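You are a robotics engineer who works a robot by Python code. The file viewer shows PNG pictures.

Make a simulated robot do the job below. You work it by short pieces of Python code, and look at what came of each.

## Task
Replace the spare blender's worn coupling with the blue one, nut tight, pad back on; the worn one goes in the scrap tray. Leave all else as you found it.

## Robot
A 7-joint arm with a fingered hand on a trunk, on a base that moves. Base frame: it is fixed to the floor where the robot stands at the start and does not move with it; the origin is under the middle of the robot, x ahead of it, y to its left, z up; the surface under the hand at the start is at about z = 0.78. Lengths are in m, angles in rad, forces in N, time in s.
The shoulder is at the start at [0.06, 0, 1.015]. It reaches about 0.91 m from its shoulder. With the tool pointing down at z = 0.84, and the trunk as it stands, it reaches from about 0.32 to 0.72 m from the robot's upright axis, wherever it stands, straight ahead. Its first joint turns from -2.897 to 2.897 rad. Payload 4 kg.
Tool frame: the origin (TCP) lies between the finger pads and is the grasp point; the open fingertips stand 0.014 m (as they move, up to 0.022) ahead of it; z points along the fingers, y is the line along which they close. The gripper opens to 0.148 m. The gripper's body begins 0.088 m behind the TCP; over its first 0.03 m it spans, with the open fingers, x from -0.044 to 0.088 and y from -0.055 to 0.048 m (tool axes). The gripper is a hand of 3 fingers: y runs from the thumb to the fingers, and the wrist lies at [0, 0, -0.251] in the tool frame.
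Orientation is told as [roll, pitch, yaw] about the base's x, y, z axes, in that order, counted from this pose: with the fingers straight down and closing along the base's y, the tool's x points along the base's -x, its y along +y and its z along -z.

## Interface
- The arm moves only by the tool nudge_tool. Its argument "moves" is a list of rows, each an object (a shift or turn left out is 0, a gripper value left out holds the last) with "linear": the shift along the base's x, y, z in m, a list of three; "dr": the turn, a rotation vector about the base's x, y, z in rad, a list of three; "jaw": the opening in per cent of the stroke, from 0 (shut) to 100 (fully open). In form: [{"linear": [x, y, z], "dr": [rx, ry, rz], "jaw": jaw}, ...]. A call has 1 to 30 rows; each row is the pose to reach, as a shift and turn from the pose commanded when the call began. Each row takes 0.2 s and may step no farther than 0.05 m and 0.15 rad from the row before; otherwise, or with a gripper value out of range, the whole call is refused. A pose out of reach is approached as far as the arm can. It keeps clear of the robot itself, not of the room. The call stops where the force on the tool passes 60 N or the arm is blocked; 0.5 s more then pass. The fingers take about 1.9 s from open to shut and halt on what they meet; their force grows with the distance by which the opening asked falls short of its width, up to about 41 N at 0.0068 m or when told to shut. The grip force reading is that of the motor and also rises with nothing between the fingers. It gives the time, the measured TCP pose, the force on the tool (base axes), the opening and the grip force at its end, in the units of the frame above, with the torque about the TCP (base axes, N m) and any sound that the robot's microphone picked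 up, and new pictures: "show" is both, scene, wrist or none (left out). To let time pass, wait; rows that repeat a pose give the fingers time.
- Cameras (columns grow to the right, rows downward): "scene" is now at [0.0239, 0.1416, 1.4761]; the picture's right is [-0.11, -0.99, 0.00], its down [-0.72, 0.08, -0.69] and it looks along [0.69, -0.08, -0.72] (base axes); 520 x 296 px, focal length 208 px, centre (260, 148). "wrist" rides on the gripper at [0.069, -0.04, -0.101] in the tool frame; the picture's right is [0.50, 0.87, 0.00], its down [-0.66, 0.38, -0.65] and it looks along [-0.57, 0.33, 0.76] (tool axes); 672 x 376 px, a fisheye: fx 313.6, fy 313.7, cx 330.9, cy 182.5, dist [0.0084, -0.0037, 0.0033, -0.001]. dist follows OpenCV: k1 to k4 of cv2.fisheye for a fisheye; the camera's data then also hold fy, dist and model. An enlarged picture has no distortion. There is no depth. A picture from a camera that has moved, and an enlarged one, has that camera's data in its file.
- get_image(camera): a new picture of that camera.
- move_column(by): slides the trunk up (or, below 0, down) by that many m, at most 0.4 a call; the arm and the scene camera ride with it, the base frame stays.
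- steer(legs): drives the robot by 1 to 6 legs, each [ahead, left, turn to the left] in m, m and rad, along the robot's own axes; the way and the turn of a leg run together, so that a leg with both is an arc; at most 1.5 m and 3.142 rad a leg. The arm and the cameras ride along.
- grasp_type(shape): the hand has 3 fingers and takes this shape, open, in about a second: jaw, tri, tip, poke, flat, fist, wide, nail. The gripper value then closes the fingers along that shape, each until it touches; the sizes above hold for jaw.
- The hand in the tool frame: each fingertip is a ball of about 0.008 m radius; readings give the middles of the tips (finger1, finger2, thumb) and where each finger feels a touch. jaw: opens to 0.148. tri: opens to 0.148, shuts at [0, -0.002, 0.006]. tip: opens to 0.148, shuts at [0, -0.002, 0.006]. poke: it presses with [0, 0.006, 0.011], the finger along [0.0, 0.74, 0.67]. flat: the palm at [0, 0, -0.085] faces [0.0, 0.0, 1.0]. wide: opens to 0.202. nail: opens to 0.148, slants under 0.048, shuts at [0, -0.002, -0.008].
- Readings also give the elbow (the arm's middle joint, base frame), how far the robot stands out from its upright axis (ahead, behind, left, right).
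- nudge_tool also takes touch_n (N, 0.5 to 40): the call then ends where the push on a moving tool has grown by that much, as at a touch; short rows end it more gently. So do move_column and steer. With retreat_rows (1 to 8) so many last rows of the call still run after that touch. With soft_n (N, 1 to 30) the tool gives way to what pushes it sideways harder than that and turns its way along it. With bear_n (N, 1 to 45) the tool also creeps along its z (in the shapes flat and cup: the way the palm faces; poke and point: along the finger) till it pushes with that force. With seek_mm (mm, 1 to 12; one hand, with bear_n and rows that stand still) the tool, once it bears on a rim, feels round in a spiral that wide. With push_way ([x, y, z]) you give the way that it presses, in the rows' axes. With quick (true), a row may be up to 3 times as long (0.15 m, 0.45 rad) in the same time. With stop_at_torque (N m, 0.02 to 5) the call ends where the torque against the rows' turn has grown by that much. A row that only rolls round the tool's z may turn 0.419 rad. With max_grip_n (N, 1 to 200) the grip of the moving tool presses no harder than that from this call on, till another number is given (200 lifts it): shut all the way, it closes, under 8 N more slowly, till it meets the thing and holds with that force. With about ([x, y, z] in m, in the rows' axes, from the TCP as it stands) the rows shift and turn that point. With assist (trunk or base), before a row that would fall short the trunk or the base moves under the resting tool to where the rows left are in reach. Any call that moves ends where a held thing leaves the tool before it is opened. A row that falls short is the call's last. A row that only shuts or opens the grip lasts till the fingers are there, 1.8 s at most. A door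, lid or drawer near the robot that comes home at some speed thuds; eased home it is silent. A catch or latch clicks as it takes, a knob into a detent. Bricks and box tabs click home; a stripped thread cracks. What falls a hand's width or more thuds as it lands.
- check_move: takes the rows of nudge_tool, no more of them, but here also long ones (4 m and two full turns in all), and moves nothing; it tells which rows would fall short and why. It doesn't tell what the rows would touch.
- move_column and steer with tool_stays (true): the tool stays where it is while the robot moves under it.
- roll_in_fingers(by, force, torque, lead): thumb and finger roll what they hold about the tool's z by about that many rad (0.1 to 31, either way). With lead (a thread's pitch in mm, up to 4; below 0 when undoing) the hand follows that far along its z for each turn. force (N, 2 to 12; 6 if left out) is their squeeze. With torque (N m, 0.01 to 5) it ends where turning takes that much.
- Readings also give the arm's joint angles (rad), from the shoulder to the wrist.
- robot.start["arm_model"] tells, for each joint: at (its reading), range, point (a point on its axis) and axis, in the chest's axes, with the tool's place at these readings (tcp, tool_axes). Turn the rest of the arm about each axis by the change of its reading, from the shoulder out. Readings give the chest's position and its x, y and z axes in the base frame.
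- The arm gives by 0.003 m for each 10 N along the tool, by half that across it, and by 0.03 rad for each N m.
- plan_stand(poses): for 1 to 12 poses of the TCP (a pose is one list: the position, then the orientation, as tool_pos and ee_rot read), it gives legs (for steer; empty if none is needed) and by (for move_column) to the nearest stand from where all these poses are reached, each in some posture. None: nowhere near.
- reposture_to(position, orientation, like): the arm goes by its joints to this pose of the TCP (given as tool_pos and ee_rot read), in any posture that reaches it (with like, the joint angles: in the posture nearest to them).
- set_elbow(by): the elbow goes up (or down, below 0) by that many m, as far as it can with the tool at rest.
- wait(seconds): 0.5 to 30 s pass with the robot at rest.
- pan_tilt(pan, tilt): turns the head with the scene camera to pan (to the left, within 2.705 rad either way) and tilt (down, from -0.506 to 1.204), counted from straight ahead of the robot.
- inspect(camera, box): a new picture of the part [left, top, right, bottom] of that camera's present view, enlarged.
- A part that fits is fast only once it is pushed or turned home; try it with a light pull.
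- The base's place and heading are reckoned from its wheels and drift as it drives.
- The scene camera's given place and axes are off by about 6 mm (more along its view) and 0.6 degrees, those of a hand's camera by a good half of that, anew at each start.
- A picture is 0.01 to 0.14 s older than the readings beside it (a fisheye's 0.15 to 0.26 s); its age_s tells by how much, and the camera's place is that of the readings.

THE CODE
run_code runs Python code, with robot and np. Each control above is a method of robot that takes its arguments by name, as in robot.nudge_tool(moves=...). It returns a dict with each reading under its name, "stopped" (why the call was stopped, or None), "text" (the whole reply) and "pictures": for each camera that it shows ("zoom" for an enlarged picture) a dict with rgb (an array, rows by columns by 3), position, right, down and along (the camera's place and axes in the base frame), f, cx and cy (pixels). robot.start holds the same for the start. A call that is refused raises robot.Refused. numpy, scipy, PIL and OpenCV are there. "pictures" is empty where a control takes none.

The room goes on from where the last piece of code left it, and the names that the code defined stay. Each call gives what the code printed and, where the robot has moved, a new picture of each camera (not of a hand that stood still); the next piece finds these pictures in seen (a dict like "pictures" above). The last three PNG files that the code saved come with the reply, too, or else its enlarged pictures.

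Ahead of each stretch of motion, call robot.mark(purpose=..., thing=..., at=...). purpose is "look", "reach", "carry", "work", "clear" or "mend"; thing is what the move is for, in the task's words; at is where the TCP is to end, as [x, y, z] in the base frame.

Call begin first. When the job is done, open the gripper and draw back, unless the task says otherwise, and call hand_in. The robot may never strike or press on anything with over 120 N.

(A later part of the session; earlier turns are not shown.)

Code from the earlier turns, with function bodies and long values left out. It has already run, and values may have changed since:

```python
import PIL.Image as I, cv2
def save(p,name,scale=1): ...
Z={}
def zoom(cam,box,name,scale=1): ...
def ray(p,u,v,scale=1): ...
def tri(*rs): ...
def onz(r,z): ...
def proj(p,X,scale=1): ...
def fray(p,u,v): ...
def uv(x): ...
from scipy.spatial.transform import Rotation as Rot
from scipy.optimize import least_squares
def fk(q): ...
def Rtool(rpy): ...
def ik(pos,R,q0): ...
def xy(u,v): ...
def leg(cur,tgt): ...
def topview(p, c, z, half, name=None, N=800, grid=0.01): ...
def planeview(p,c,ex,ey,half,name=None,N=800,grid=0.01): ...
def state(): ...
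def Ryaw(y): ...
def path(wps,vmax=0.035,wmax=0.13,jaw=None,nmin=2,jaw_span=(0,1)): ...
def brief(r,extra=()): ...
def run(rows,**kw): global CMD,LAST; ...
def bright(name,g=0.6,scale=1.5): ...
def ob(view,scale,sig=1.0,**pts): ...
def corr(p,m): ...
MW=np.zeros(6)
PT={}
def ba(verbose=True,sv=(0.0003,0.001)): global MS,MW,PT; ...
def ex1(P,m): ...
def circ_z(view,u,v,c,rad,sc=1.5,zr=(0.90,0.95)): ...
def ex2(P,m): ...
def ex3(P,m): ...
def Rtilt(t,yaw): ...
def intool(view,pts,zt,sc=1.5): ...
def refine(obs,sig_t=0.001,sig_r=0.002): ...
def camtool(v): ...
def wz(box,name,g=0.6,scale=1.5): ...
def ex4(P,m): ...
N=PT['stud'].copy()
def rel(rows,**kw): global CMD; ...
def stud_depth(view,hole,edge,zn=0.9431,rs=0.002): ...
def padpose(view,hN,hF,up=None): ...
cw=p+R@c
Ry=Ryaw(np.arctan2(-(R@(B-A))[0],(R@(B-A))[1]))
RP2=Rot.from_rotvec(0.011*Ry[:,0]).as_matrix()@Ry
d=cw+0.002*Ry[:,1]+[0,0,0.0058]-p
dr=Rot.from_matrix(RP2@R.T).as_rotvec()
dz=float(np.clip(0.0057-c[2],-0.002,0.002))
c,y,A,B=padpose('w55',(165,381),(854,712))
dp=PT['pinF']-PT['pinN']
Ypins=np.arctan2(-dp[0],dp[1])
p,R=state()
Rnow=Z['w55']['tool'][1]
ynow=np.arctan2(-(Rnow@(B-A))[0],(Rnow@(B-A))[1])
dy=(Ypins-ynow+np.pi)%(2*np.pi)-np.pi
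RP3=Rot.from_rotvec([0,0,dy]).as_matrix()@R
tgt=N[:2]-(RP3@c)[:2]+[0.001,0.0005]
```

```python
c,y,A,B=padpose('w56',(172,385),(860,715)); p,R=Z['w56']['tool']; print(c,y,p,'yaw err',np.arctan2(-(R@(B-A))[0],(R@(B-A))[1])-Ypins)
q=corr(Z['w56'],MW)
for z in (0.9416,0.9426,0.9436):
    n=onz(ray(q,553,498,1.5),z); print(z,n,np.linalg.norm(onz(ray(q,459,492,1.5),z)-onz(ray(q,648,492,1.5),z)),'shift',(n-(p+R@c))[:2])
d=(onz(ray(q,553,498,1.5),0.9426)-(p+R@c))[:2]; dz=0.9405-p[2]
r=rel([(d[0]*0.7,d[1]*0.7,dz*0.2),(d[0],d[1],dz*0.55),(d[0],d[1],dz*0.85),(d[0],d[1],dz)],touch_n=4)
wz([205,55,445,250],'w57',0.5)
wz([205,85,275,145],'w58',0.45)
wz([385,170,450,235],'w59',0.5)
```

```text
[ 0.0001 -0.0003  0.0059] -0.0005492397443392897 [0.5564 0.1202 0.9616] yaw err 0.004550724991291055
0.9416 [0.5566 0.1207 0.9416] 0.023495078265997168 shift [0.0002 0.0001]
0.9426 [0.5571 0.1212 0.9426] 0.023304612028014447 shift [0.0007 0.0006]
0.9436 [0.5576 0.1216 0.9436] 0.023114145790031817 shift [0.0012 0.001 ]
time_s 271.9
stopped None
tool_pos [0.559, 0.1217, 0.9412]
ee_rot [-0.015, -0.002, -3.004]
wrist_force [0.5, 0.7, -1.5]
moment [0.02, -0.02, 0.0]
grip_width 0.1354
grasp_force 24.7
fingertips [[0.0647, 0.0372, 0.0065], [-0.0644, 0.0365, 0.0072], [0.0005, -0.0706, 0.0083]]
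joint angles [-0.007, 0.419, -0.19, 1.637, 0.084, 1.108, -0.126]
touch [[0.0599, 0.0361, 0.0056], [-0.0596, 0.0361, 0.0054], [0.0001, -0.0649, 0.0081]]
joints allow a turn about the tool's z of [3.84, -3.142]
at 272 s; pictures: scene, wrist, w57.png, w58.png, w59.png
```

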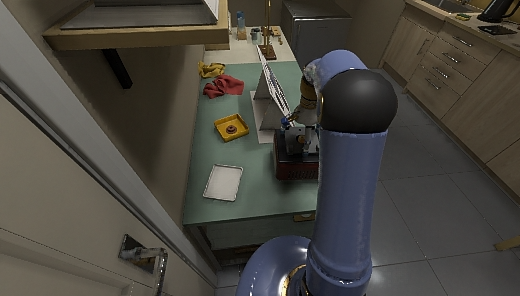

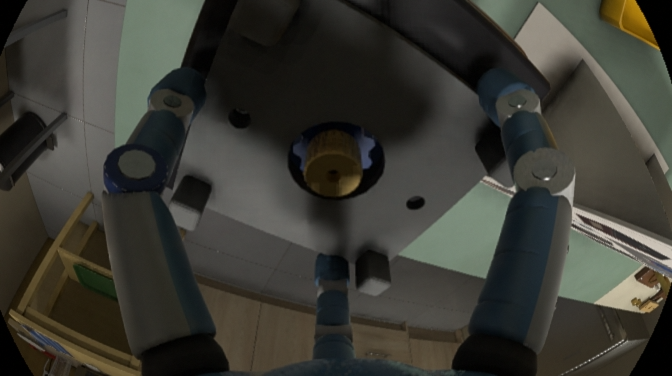

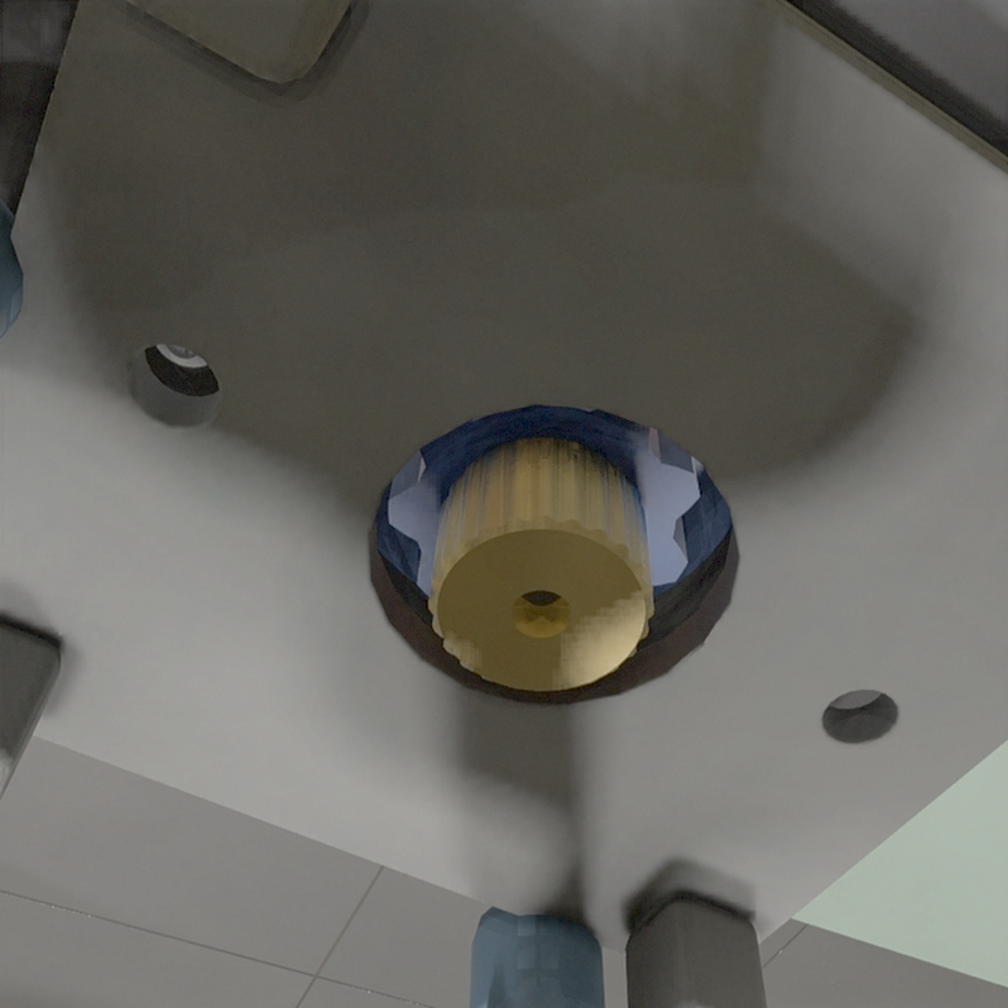

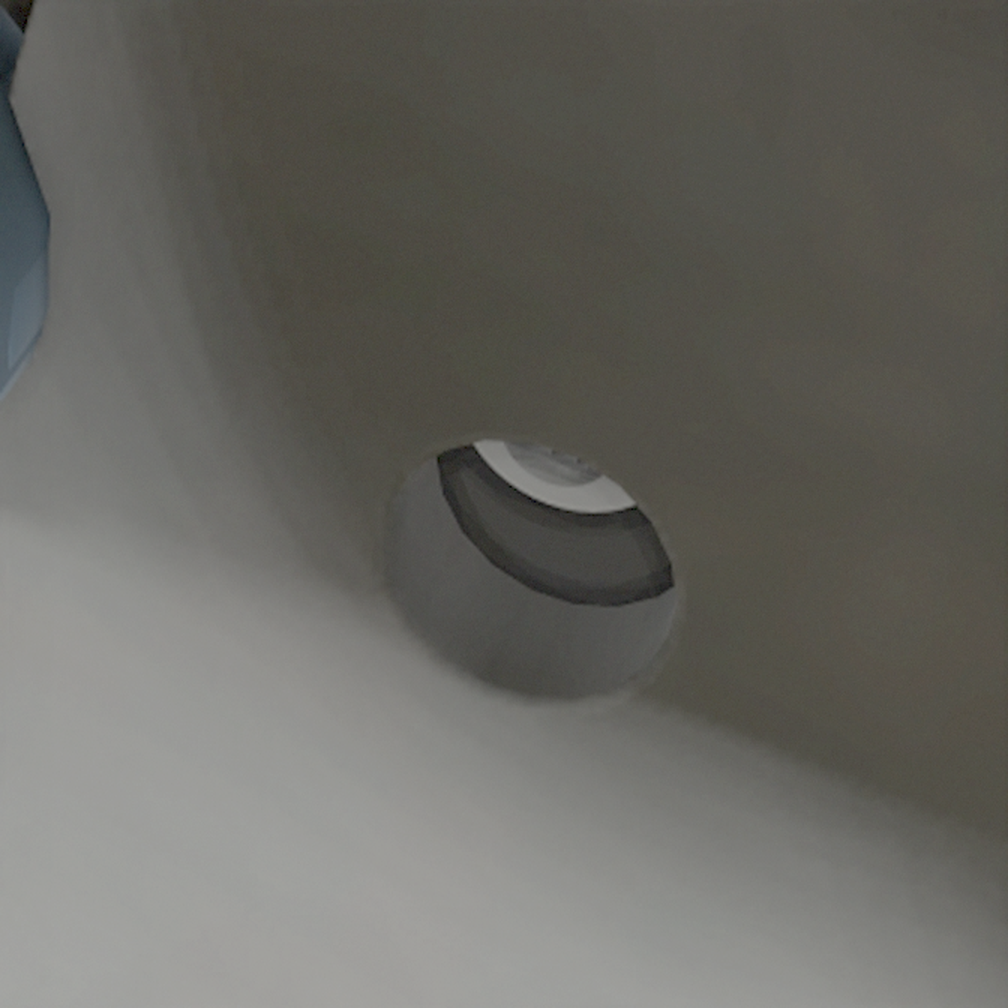

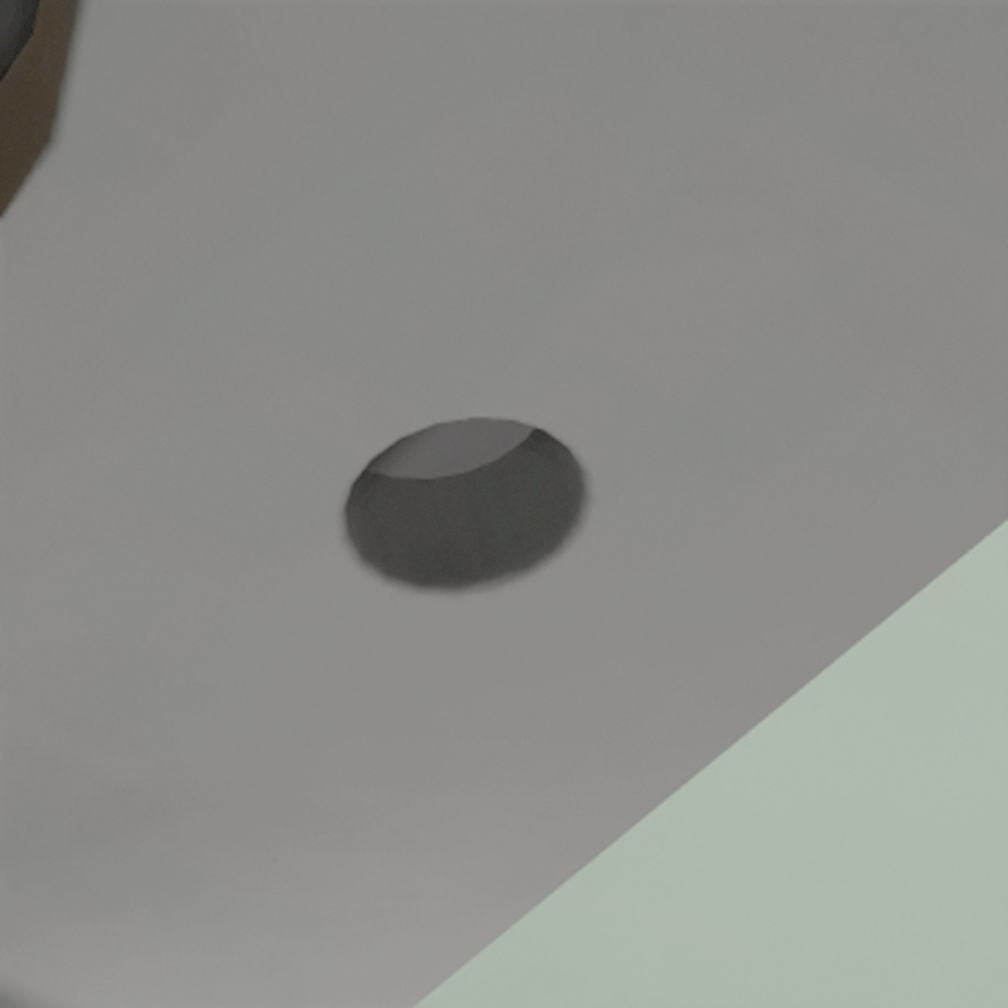

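```python
PT['nutT']=np.r_[N[:2],0.9427]
pt,Rt=refine([('w57','nutT',542,614),('w58','pinN',558,452)],sig_t=0.001); 
c,y,A,B=padpose('w57',(173,386),(860,716)); print(pt,c,y)
print('near hole - pin',pt+Rt@A-PT['pinN'],'far hole - pin',pt+Rt@B-PT['pinF'])
```

```text
refine [ 0.0003  0.0003  0.0005 -0.0011 -0.0009 -0.002 ] [-0.9  1.6  0.9 -1.6]
[0.5585 0.1203 0.9407] [-0.0001 -0.0001  0.006 ] -0.0006419328622301093
near hole - pin [ 0.0012 -0.0007  0.01  ] far hole - pin [ 0.0016 -0.0007  0.01  ]
at 272 s; pictures: none, as the robot has not moved
```

```python
robot.mark(purpose="work",thing="the pad",at=[float(N[0]),float(N[1]),0.926])
r=rel([(-0.0012,0.0006,-z) for z in (0.001,0.0025,0.004,0.006,0.008,0.010,0.012,0.014,0.0155,0.017,0.0185,0.02)],touch_n=12)
wz([205,85,445,250],'w60',0.5)
```

```text
time_s 275.0
stopped stopped in row 12: the force on the tool changed by as much as was asked; the commanded pose now lies on the row's line, as far along as the tool got
tool_pos [0.5591, 0.1225, 0.9271]
ee_rot [-0.015, -0.005, -3.009]
wrist_force [0.4, 0.2, 2.5]
moment [0.07, 0.03, -0.04]
grip_width 0.1354
grasp_force 25.2
fingertips [[0.0647, 0.0372, 0.0065], [-0.0644, 0.0365, 0.0072], [0.0005, -0.0706, 0.0083]]
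joint angles [-0.007, 0.433, -0.19, 1.663, 0.084, 1.068, -0.124]
touch [[0.0596, 0.0368, 0.0056], [-0.0597, 0.0367, 0.006], [-0.0003, -0.065, 0.0068]]
joints allow a turn about the tool's z of [3.84, -3.665]
stopped in row 12 the force on the tool changed by as much as was asked; the commanded pose now lies on the row's line, as far along as the tool got
at 275 s; pictures: scene, wrist, w60.png
```

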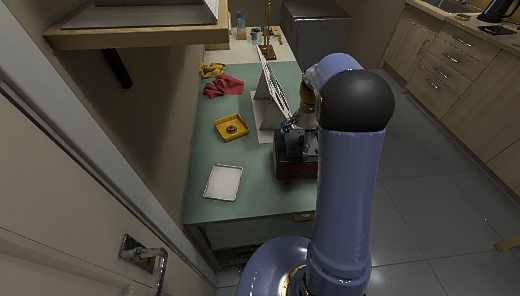

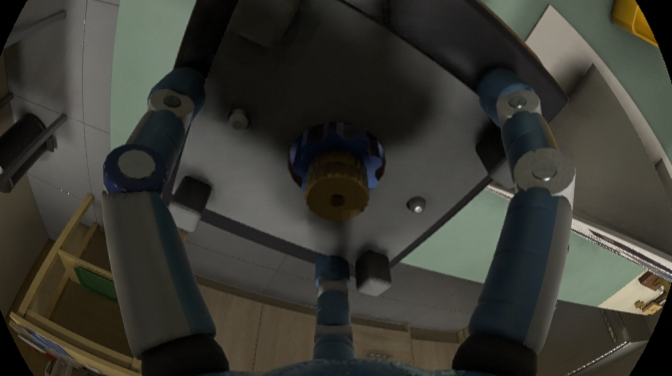

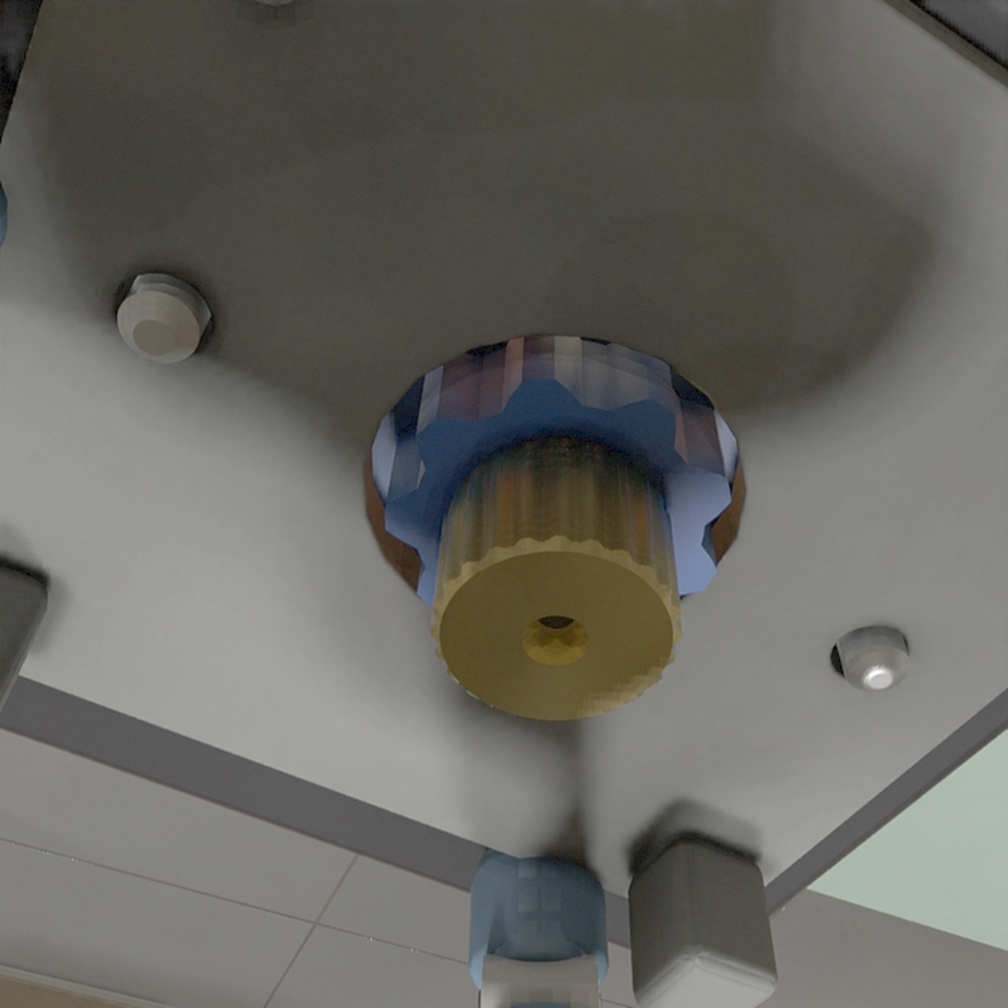

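```python
robot.mark(purpose="clear",thing="the pad",at=[float(N[0]),float(N[1]),0.985])
r=rel([(0,0,0,None,72),(0,0,0,None,78),(0,0,0.008,None,80),(0,0,0.028,None,82),(0,0,0.048,None,82),(0,0,0.058,None,82)])
wz([235,35,425,160],'w61',0.6)
wz([185,0,490,220],'w62',0.6)
```

```text
time_s 278.0
stopped None
tool_pos [0.558, 0.1234, 0.9839]
ee_rot [-0.012, -0.005, -3.009]
wrist_force [0.2, -0.6, 0.2]
moment [-0.01, -0.02, 0.01]
grip_width 0.1606
grasp_force 0.0
fingertips [[0.0784, 0.0444, 0.0011], [-0.0784, 0.0467, 0.001], [-0.0005, -0.091, 0.0006]]
joint angles [-0.009, 0.372, -0.194, 1.571, 0.068, 1.218, -0.115]
joints allow a turn about the tool's z of [3.84, -3.142]
at 278 s; pictures: scene, wrist, w61.png, w62.png
```

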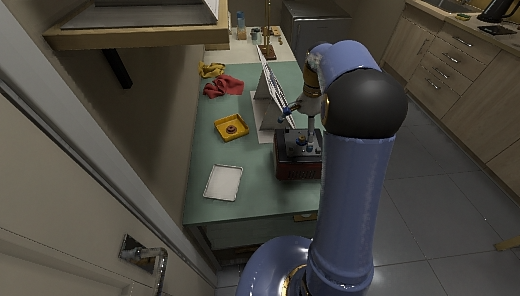

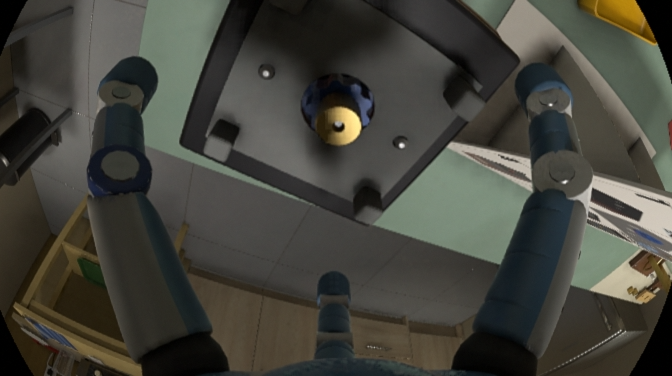

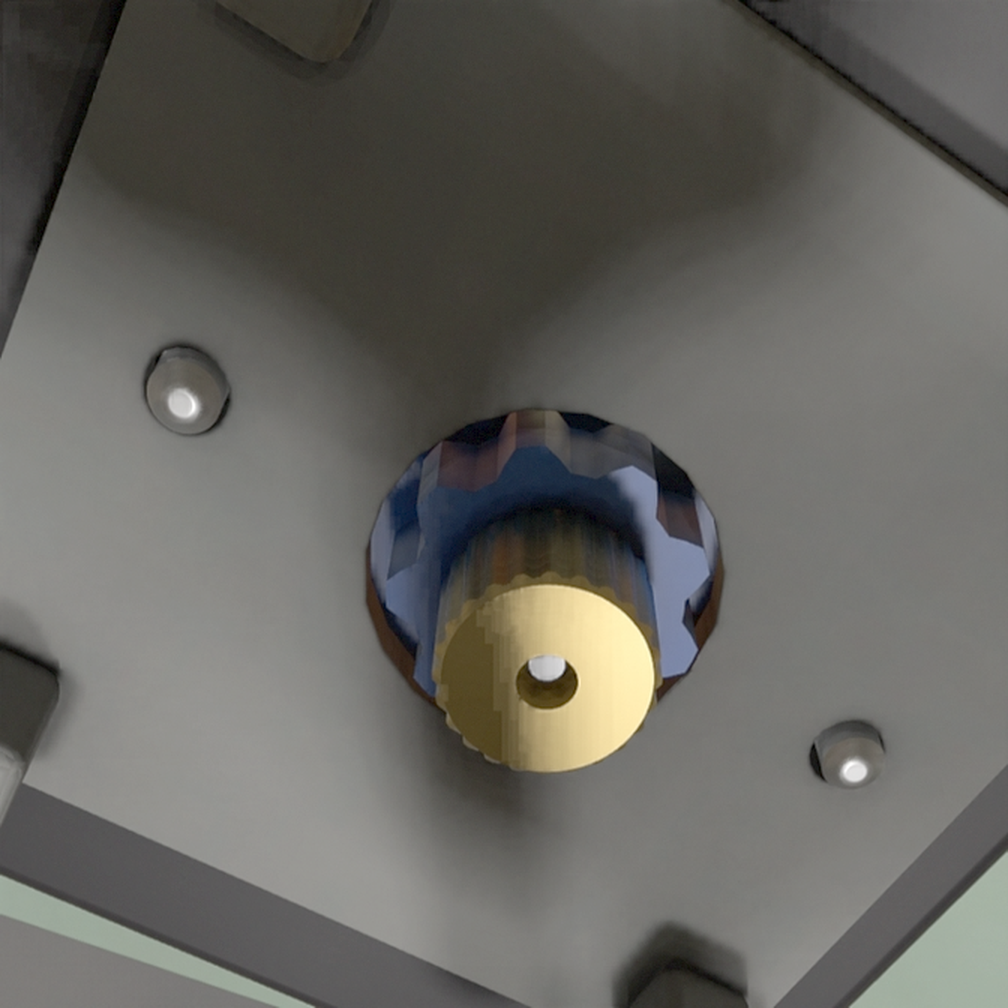

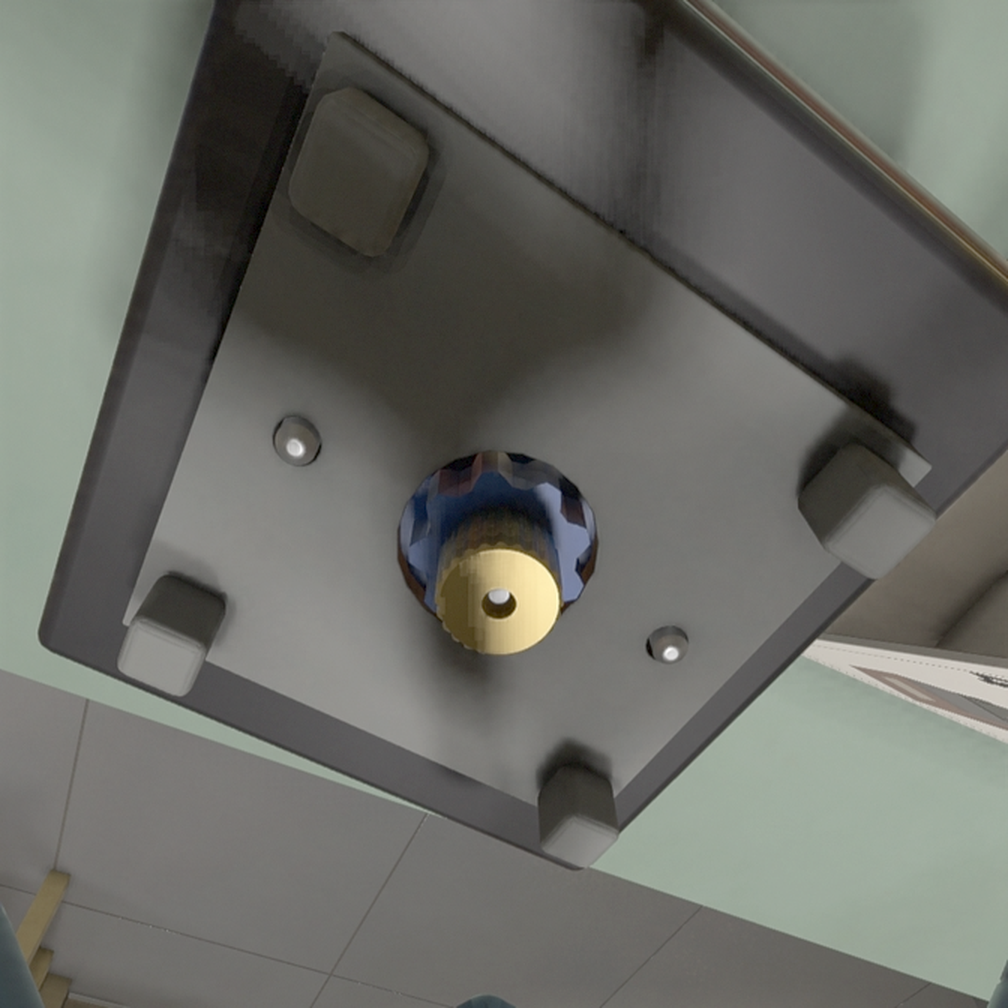

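```python
def cornerfit(view,obs,corners):
    pt,Rt=refine(obs,sig_t=0.002,sig_r=0.003); p,R=Z[view]['tool']; dR=Rt@R.T
    q=corr(Z[view],MW); q['position']=pt+dR@(q['position']-p)
    for k in ('right','down','along'): q[k]=dR@q[k]
    def f(x):
        c=np.r_[N[:2],0]; res=[]
        for n,a in corners.items():
            X=Rot.from_rotvec([0,0,x[3]]).apply(PT[n]-c)+c+x[:3]; res+=list(proj(q,X,1.5)-a)
        return res
    s=least_squares(f,np.zeros(4),x_scale=0.001); print(view,'pad offset mm',s.x[:3]*1000,s.x[3],np.round(s.fun,1))
cornerfit('w15',[('w14','pinN',140,381),('w14','pinF',815,744),('w14','nut',506,655)],dict(cFL=(905,448),cNR=(104,609),cNL=(303,12)))
cornerfit('w62',[('w61','pinN',182,403),('w61','pinF',854,771),('w61','nutT',547,681)],dict(cFL=(931,466),cNR=(122,620),cNL=(331,32)))
zoom('scene',[262,120,342,168],'s14',2)
a=I.fromarray(Z['s9']['rgb']).crop((140,150,330,260)).resize((950,550),I.LANCZOS); b=I.fromarray(Z['s14']['rgb']).crop((140,150,330,260)).resize((950,550),I.LANCZOS)
im=I.new('RGB',(950,1100)); im.paste(a,(0,0)); im.paste(b,(0,550)); I.fromarray((255*(np.asarray(im)/255.)**0.6).astype('uint8')).save('t1.png')
def crop(v,u,w,h=45): return I.fromarray(Z[v]['rgb']).crop((int(u/1.5-h),int(w/1.5-h),int(u/1.5+h),int(w/1.5+h))).resize((500,500),I.LANCZOS)
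im=I.new('RGB',(1000,1000))
for i,(v,u,w) in enumerate([('w14',140,381),('w14',815,744),('w61',182,403),('w61',854,771)]): im.paste(crop(v,u,w-12),(500*(i%2),500*(i//2)))
I.fromarray((255*(np.asarray(im)/255.)**0.6).astype('uint8')).save('t2.png')
```

```text
refine [ 0.0014 -0.0004  0.0007  0.0006 -0.0005  0.0016] [-0.1  0.1  0.4 -0.6 -0.2  0.4]
w15 pad offset mm [0.1429 0.0887 0.133 ] -0.0011772607976728792 [-0.4  0.3  0.5  0.5  0.  -0.5]
refine [ 0.0007  0.0005 -0.0036  0.0007  0.0002  0.0005] [ 0.1  0.3 -0.3 -0.3  0.2 -0.2]
w62 pad offset mm [-0.5027  0.1177 -0.0972] 0.0037364722838029137 [-1.7 -0.   0.7  2.2  0.8 -1.4]
s14 (296, 520, 3) {'position': array([0.6551, 0.6563, 1.4724]), 'right': array([-0.9935, -0.1139,  0.0001]), 'down': array([-0.0855,  0.746 , -0.6605]), 'along': array([ 0.0752, -0.6562, -0.7509]), 'f': np.float64(1279.6), 'cx': np.float64(1.0), 'cy': np.float64(172.7), 'age_s': np.float64(0.044)}
at 278 s; pictures: s14.png, t1.png, t2.png
```

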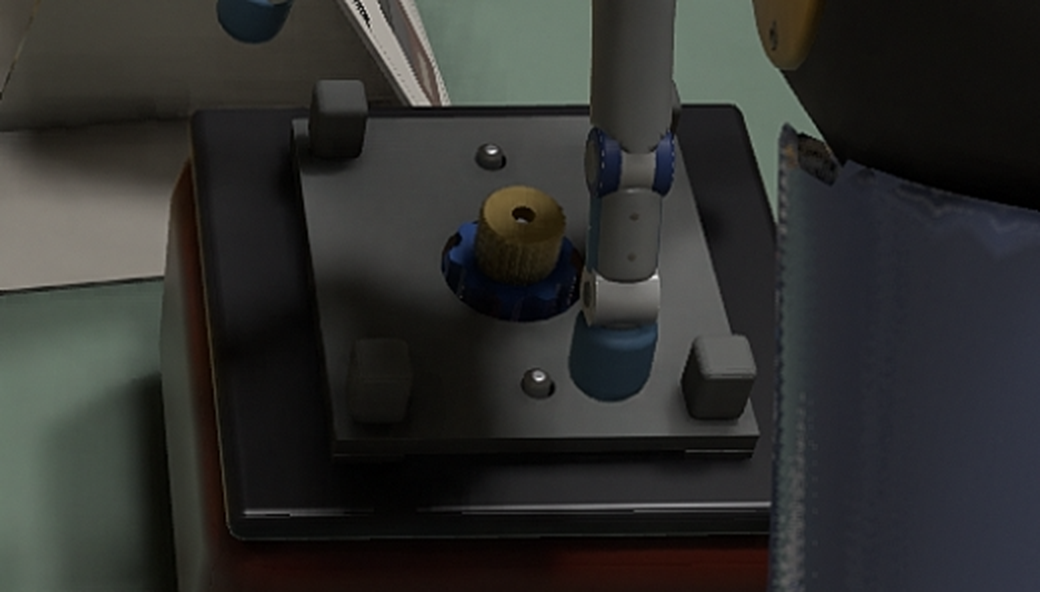

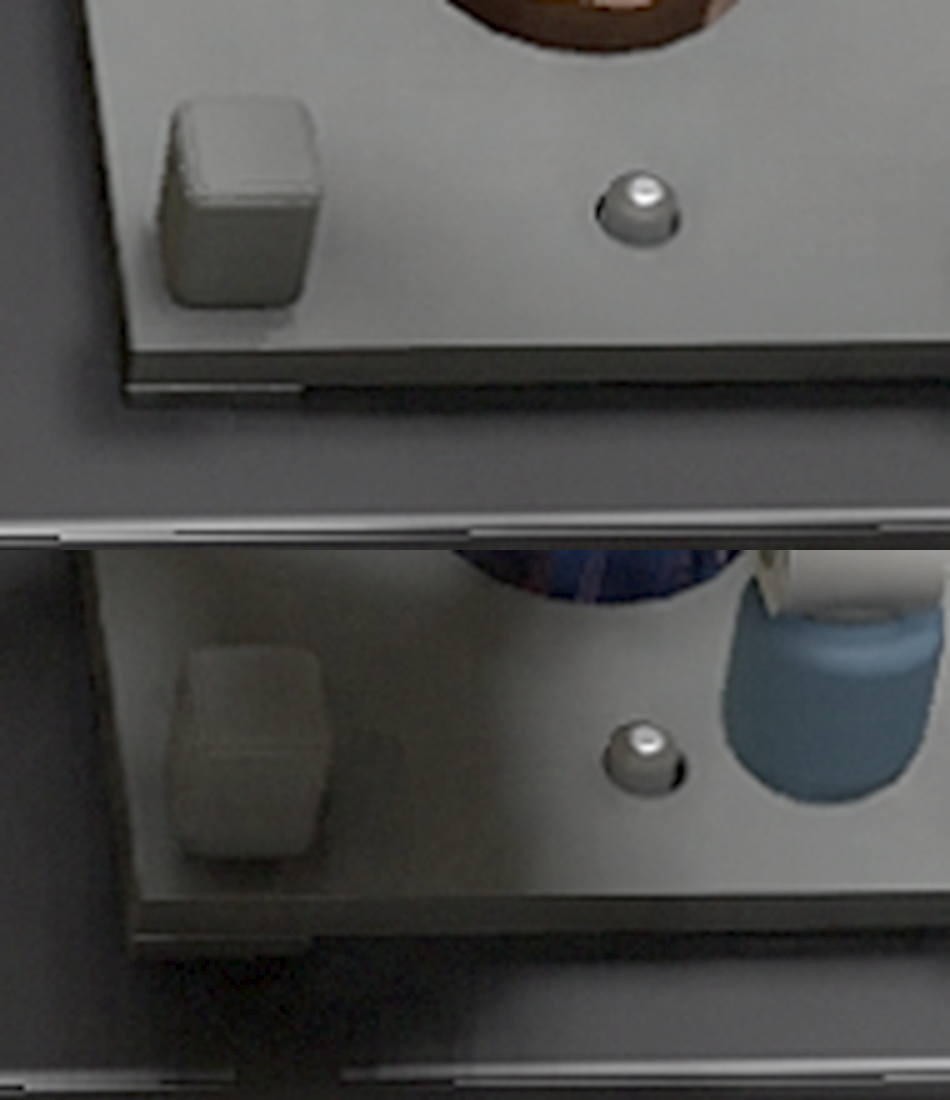

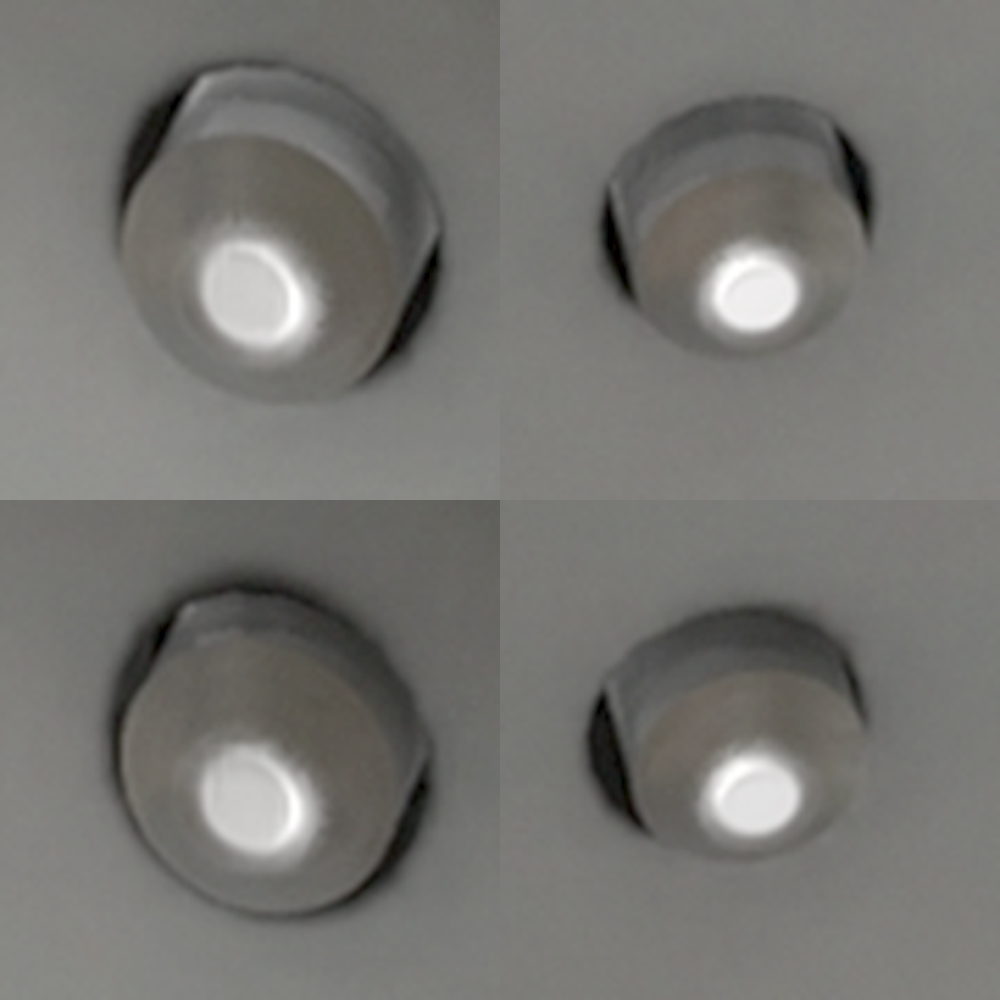

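```python
robot.mark(purpose="clear",thing="the spare blender",at=[0.49,0.25,1.08])
p,R=state(); CMD=None
r=run(path([([0.54,0.16,1.035],R),([0.49,0.25,1.08],R)],vmax=0.03,jaw=(82,100)))
zoom('scene',[190,55,370,230],'s15',2)
zoom('scene',[262,120,342,168],'s16',2)
zoom('scene',[190,105,280,210],'s17',2)
```

```text
time_s 279.9
stopped None
tool_pos [0.4892, 0.2517, 1.082]
ee_rot [-0.012, -0.003, -3.01]
wrist_force [-0.3, -0.3, -0.7]
moment [0.0, -0.02, 0.02]
grip_width 0.2007
grasp_force 0.1
fingertips [[0.0954, 0.0556, -0.0115], [-0.0941, 0.0539, -0.0105], [-0.001, -0.1089, -0.0133]]
joint angles [0.049, -0.059, -0.25, 1.806, -0.021, 1.403, -0.213]
joints allow a turn about the tool's z of [3.142, -2.793]
s15 (296, 520, 3) {'position': array([0.6551, 0.6562, 1.4724]), 'right': array([-0.9935, -0.1139,  0.    ]), 'down': array([-0.0855,  0.746 , -0.6604]), 'along': array([ 0.0752, -0.6561, -0.7509]), 'f': np.float64(351.0), 'cx': np.float64(226.2), 'cy': np.float64(157.3), 'age_s': np.float64(0.032)}
s16 (296, 520, 3) {'position': array([0.6551, 0.6562, 1.4724]), 'right': array([-0.9935, -0.1139,  0.    ]), 'down': array([-0.0855,  0.746 , -0.6604]), 'along': array([ 0.0752, -0.6561, -0.7509]), 'f': np.float64(1279.6), 'cx': np.float64(1.0), 'cy': np.float64(172.7), 'age_s': np.float64(0.032)}
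s17 (296, 520, 3) {'position': array([0.6551, 0.6562, 1.4724]), 'right': array([-0.9935, -0.1139,  0.    ]), 'down': array([-0.0855,  0.746 , -0.6604]), 'along': array([ 0.0752, -0.6561, -0.7509]), 'f': np.float64(584.9), 'cx': np.float64(330.5), 'cy': np.float64(121.2), 'age_s': np.float64(0.032)}
at 280 s; pictures: scene, wrist, s15.png, s16.png, s17.png
```

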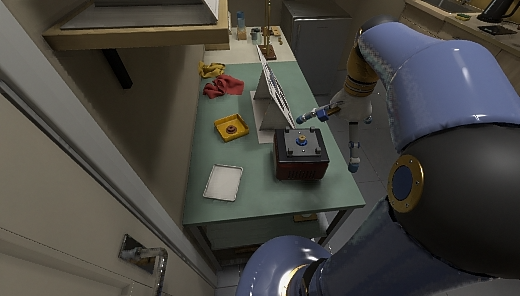

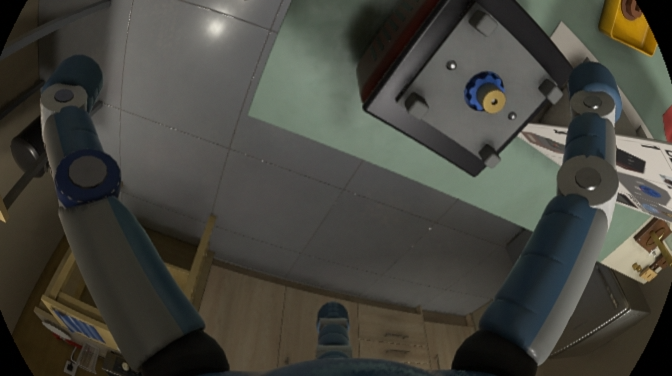

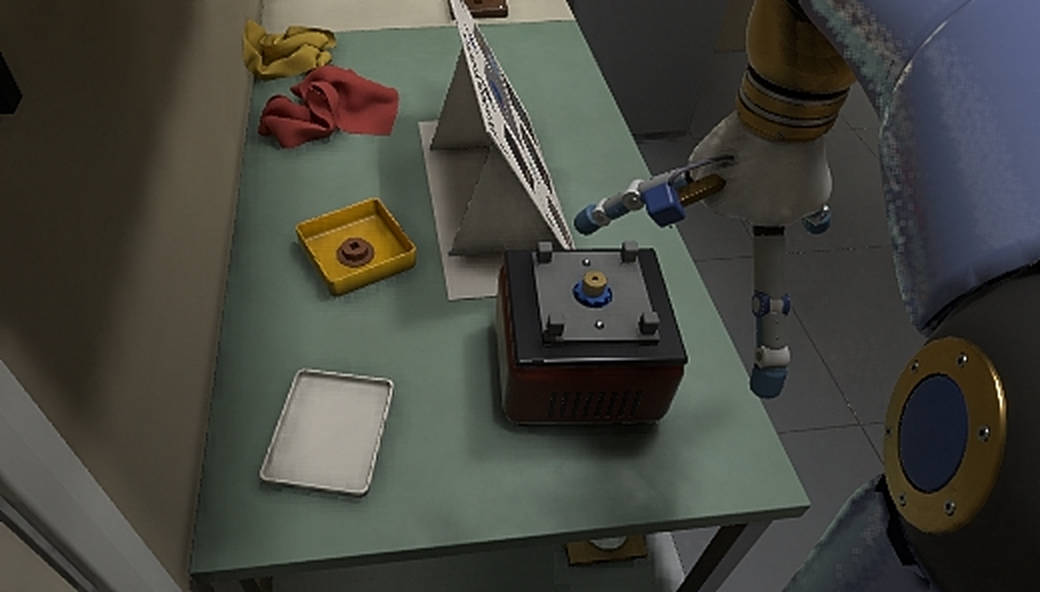

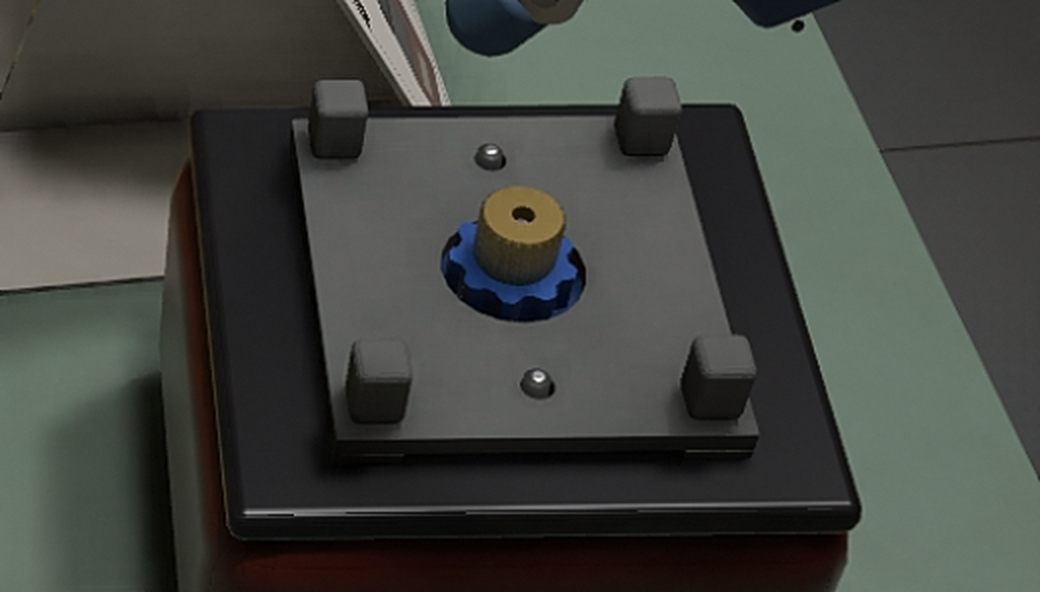

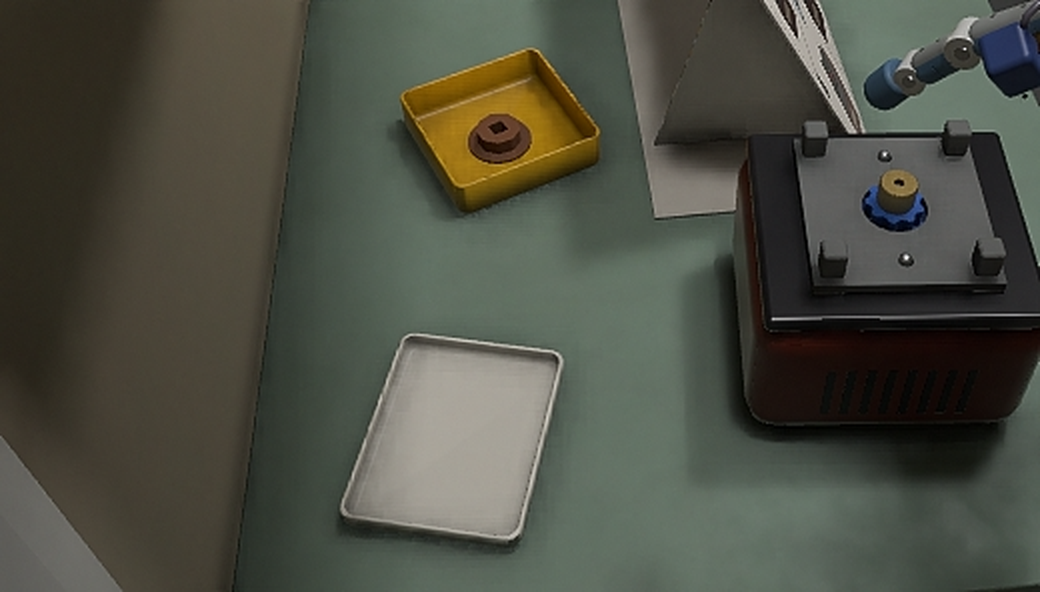

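Request:
hand_in()

```text
Handed in.
```

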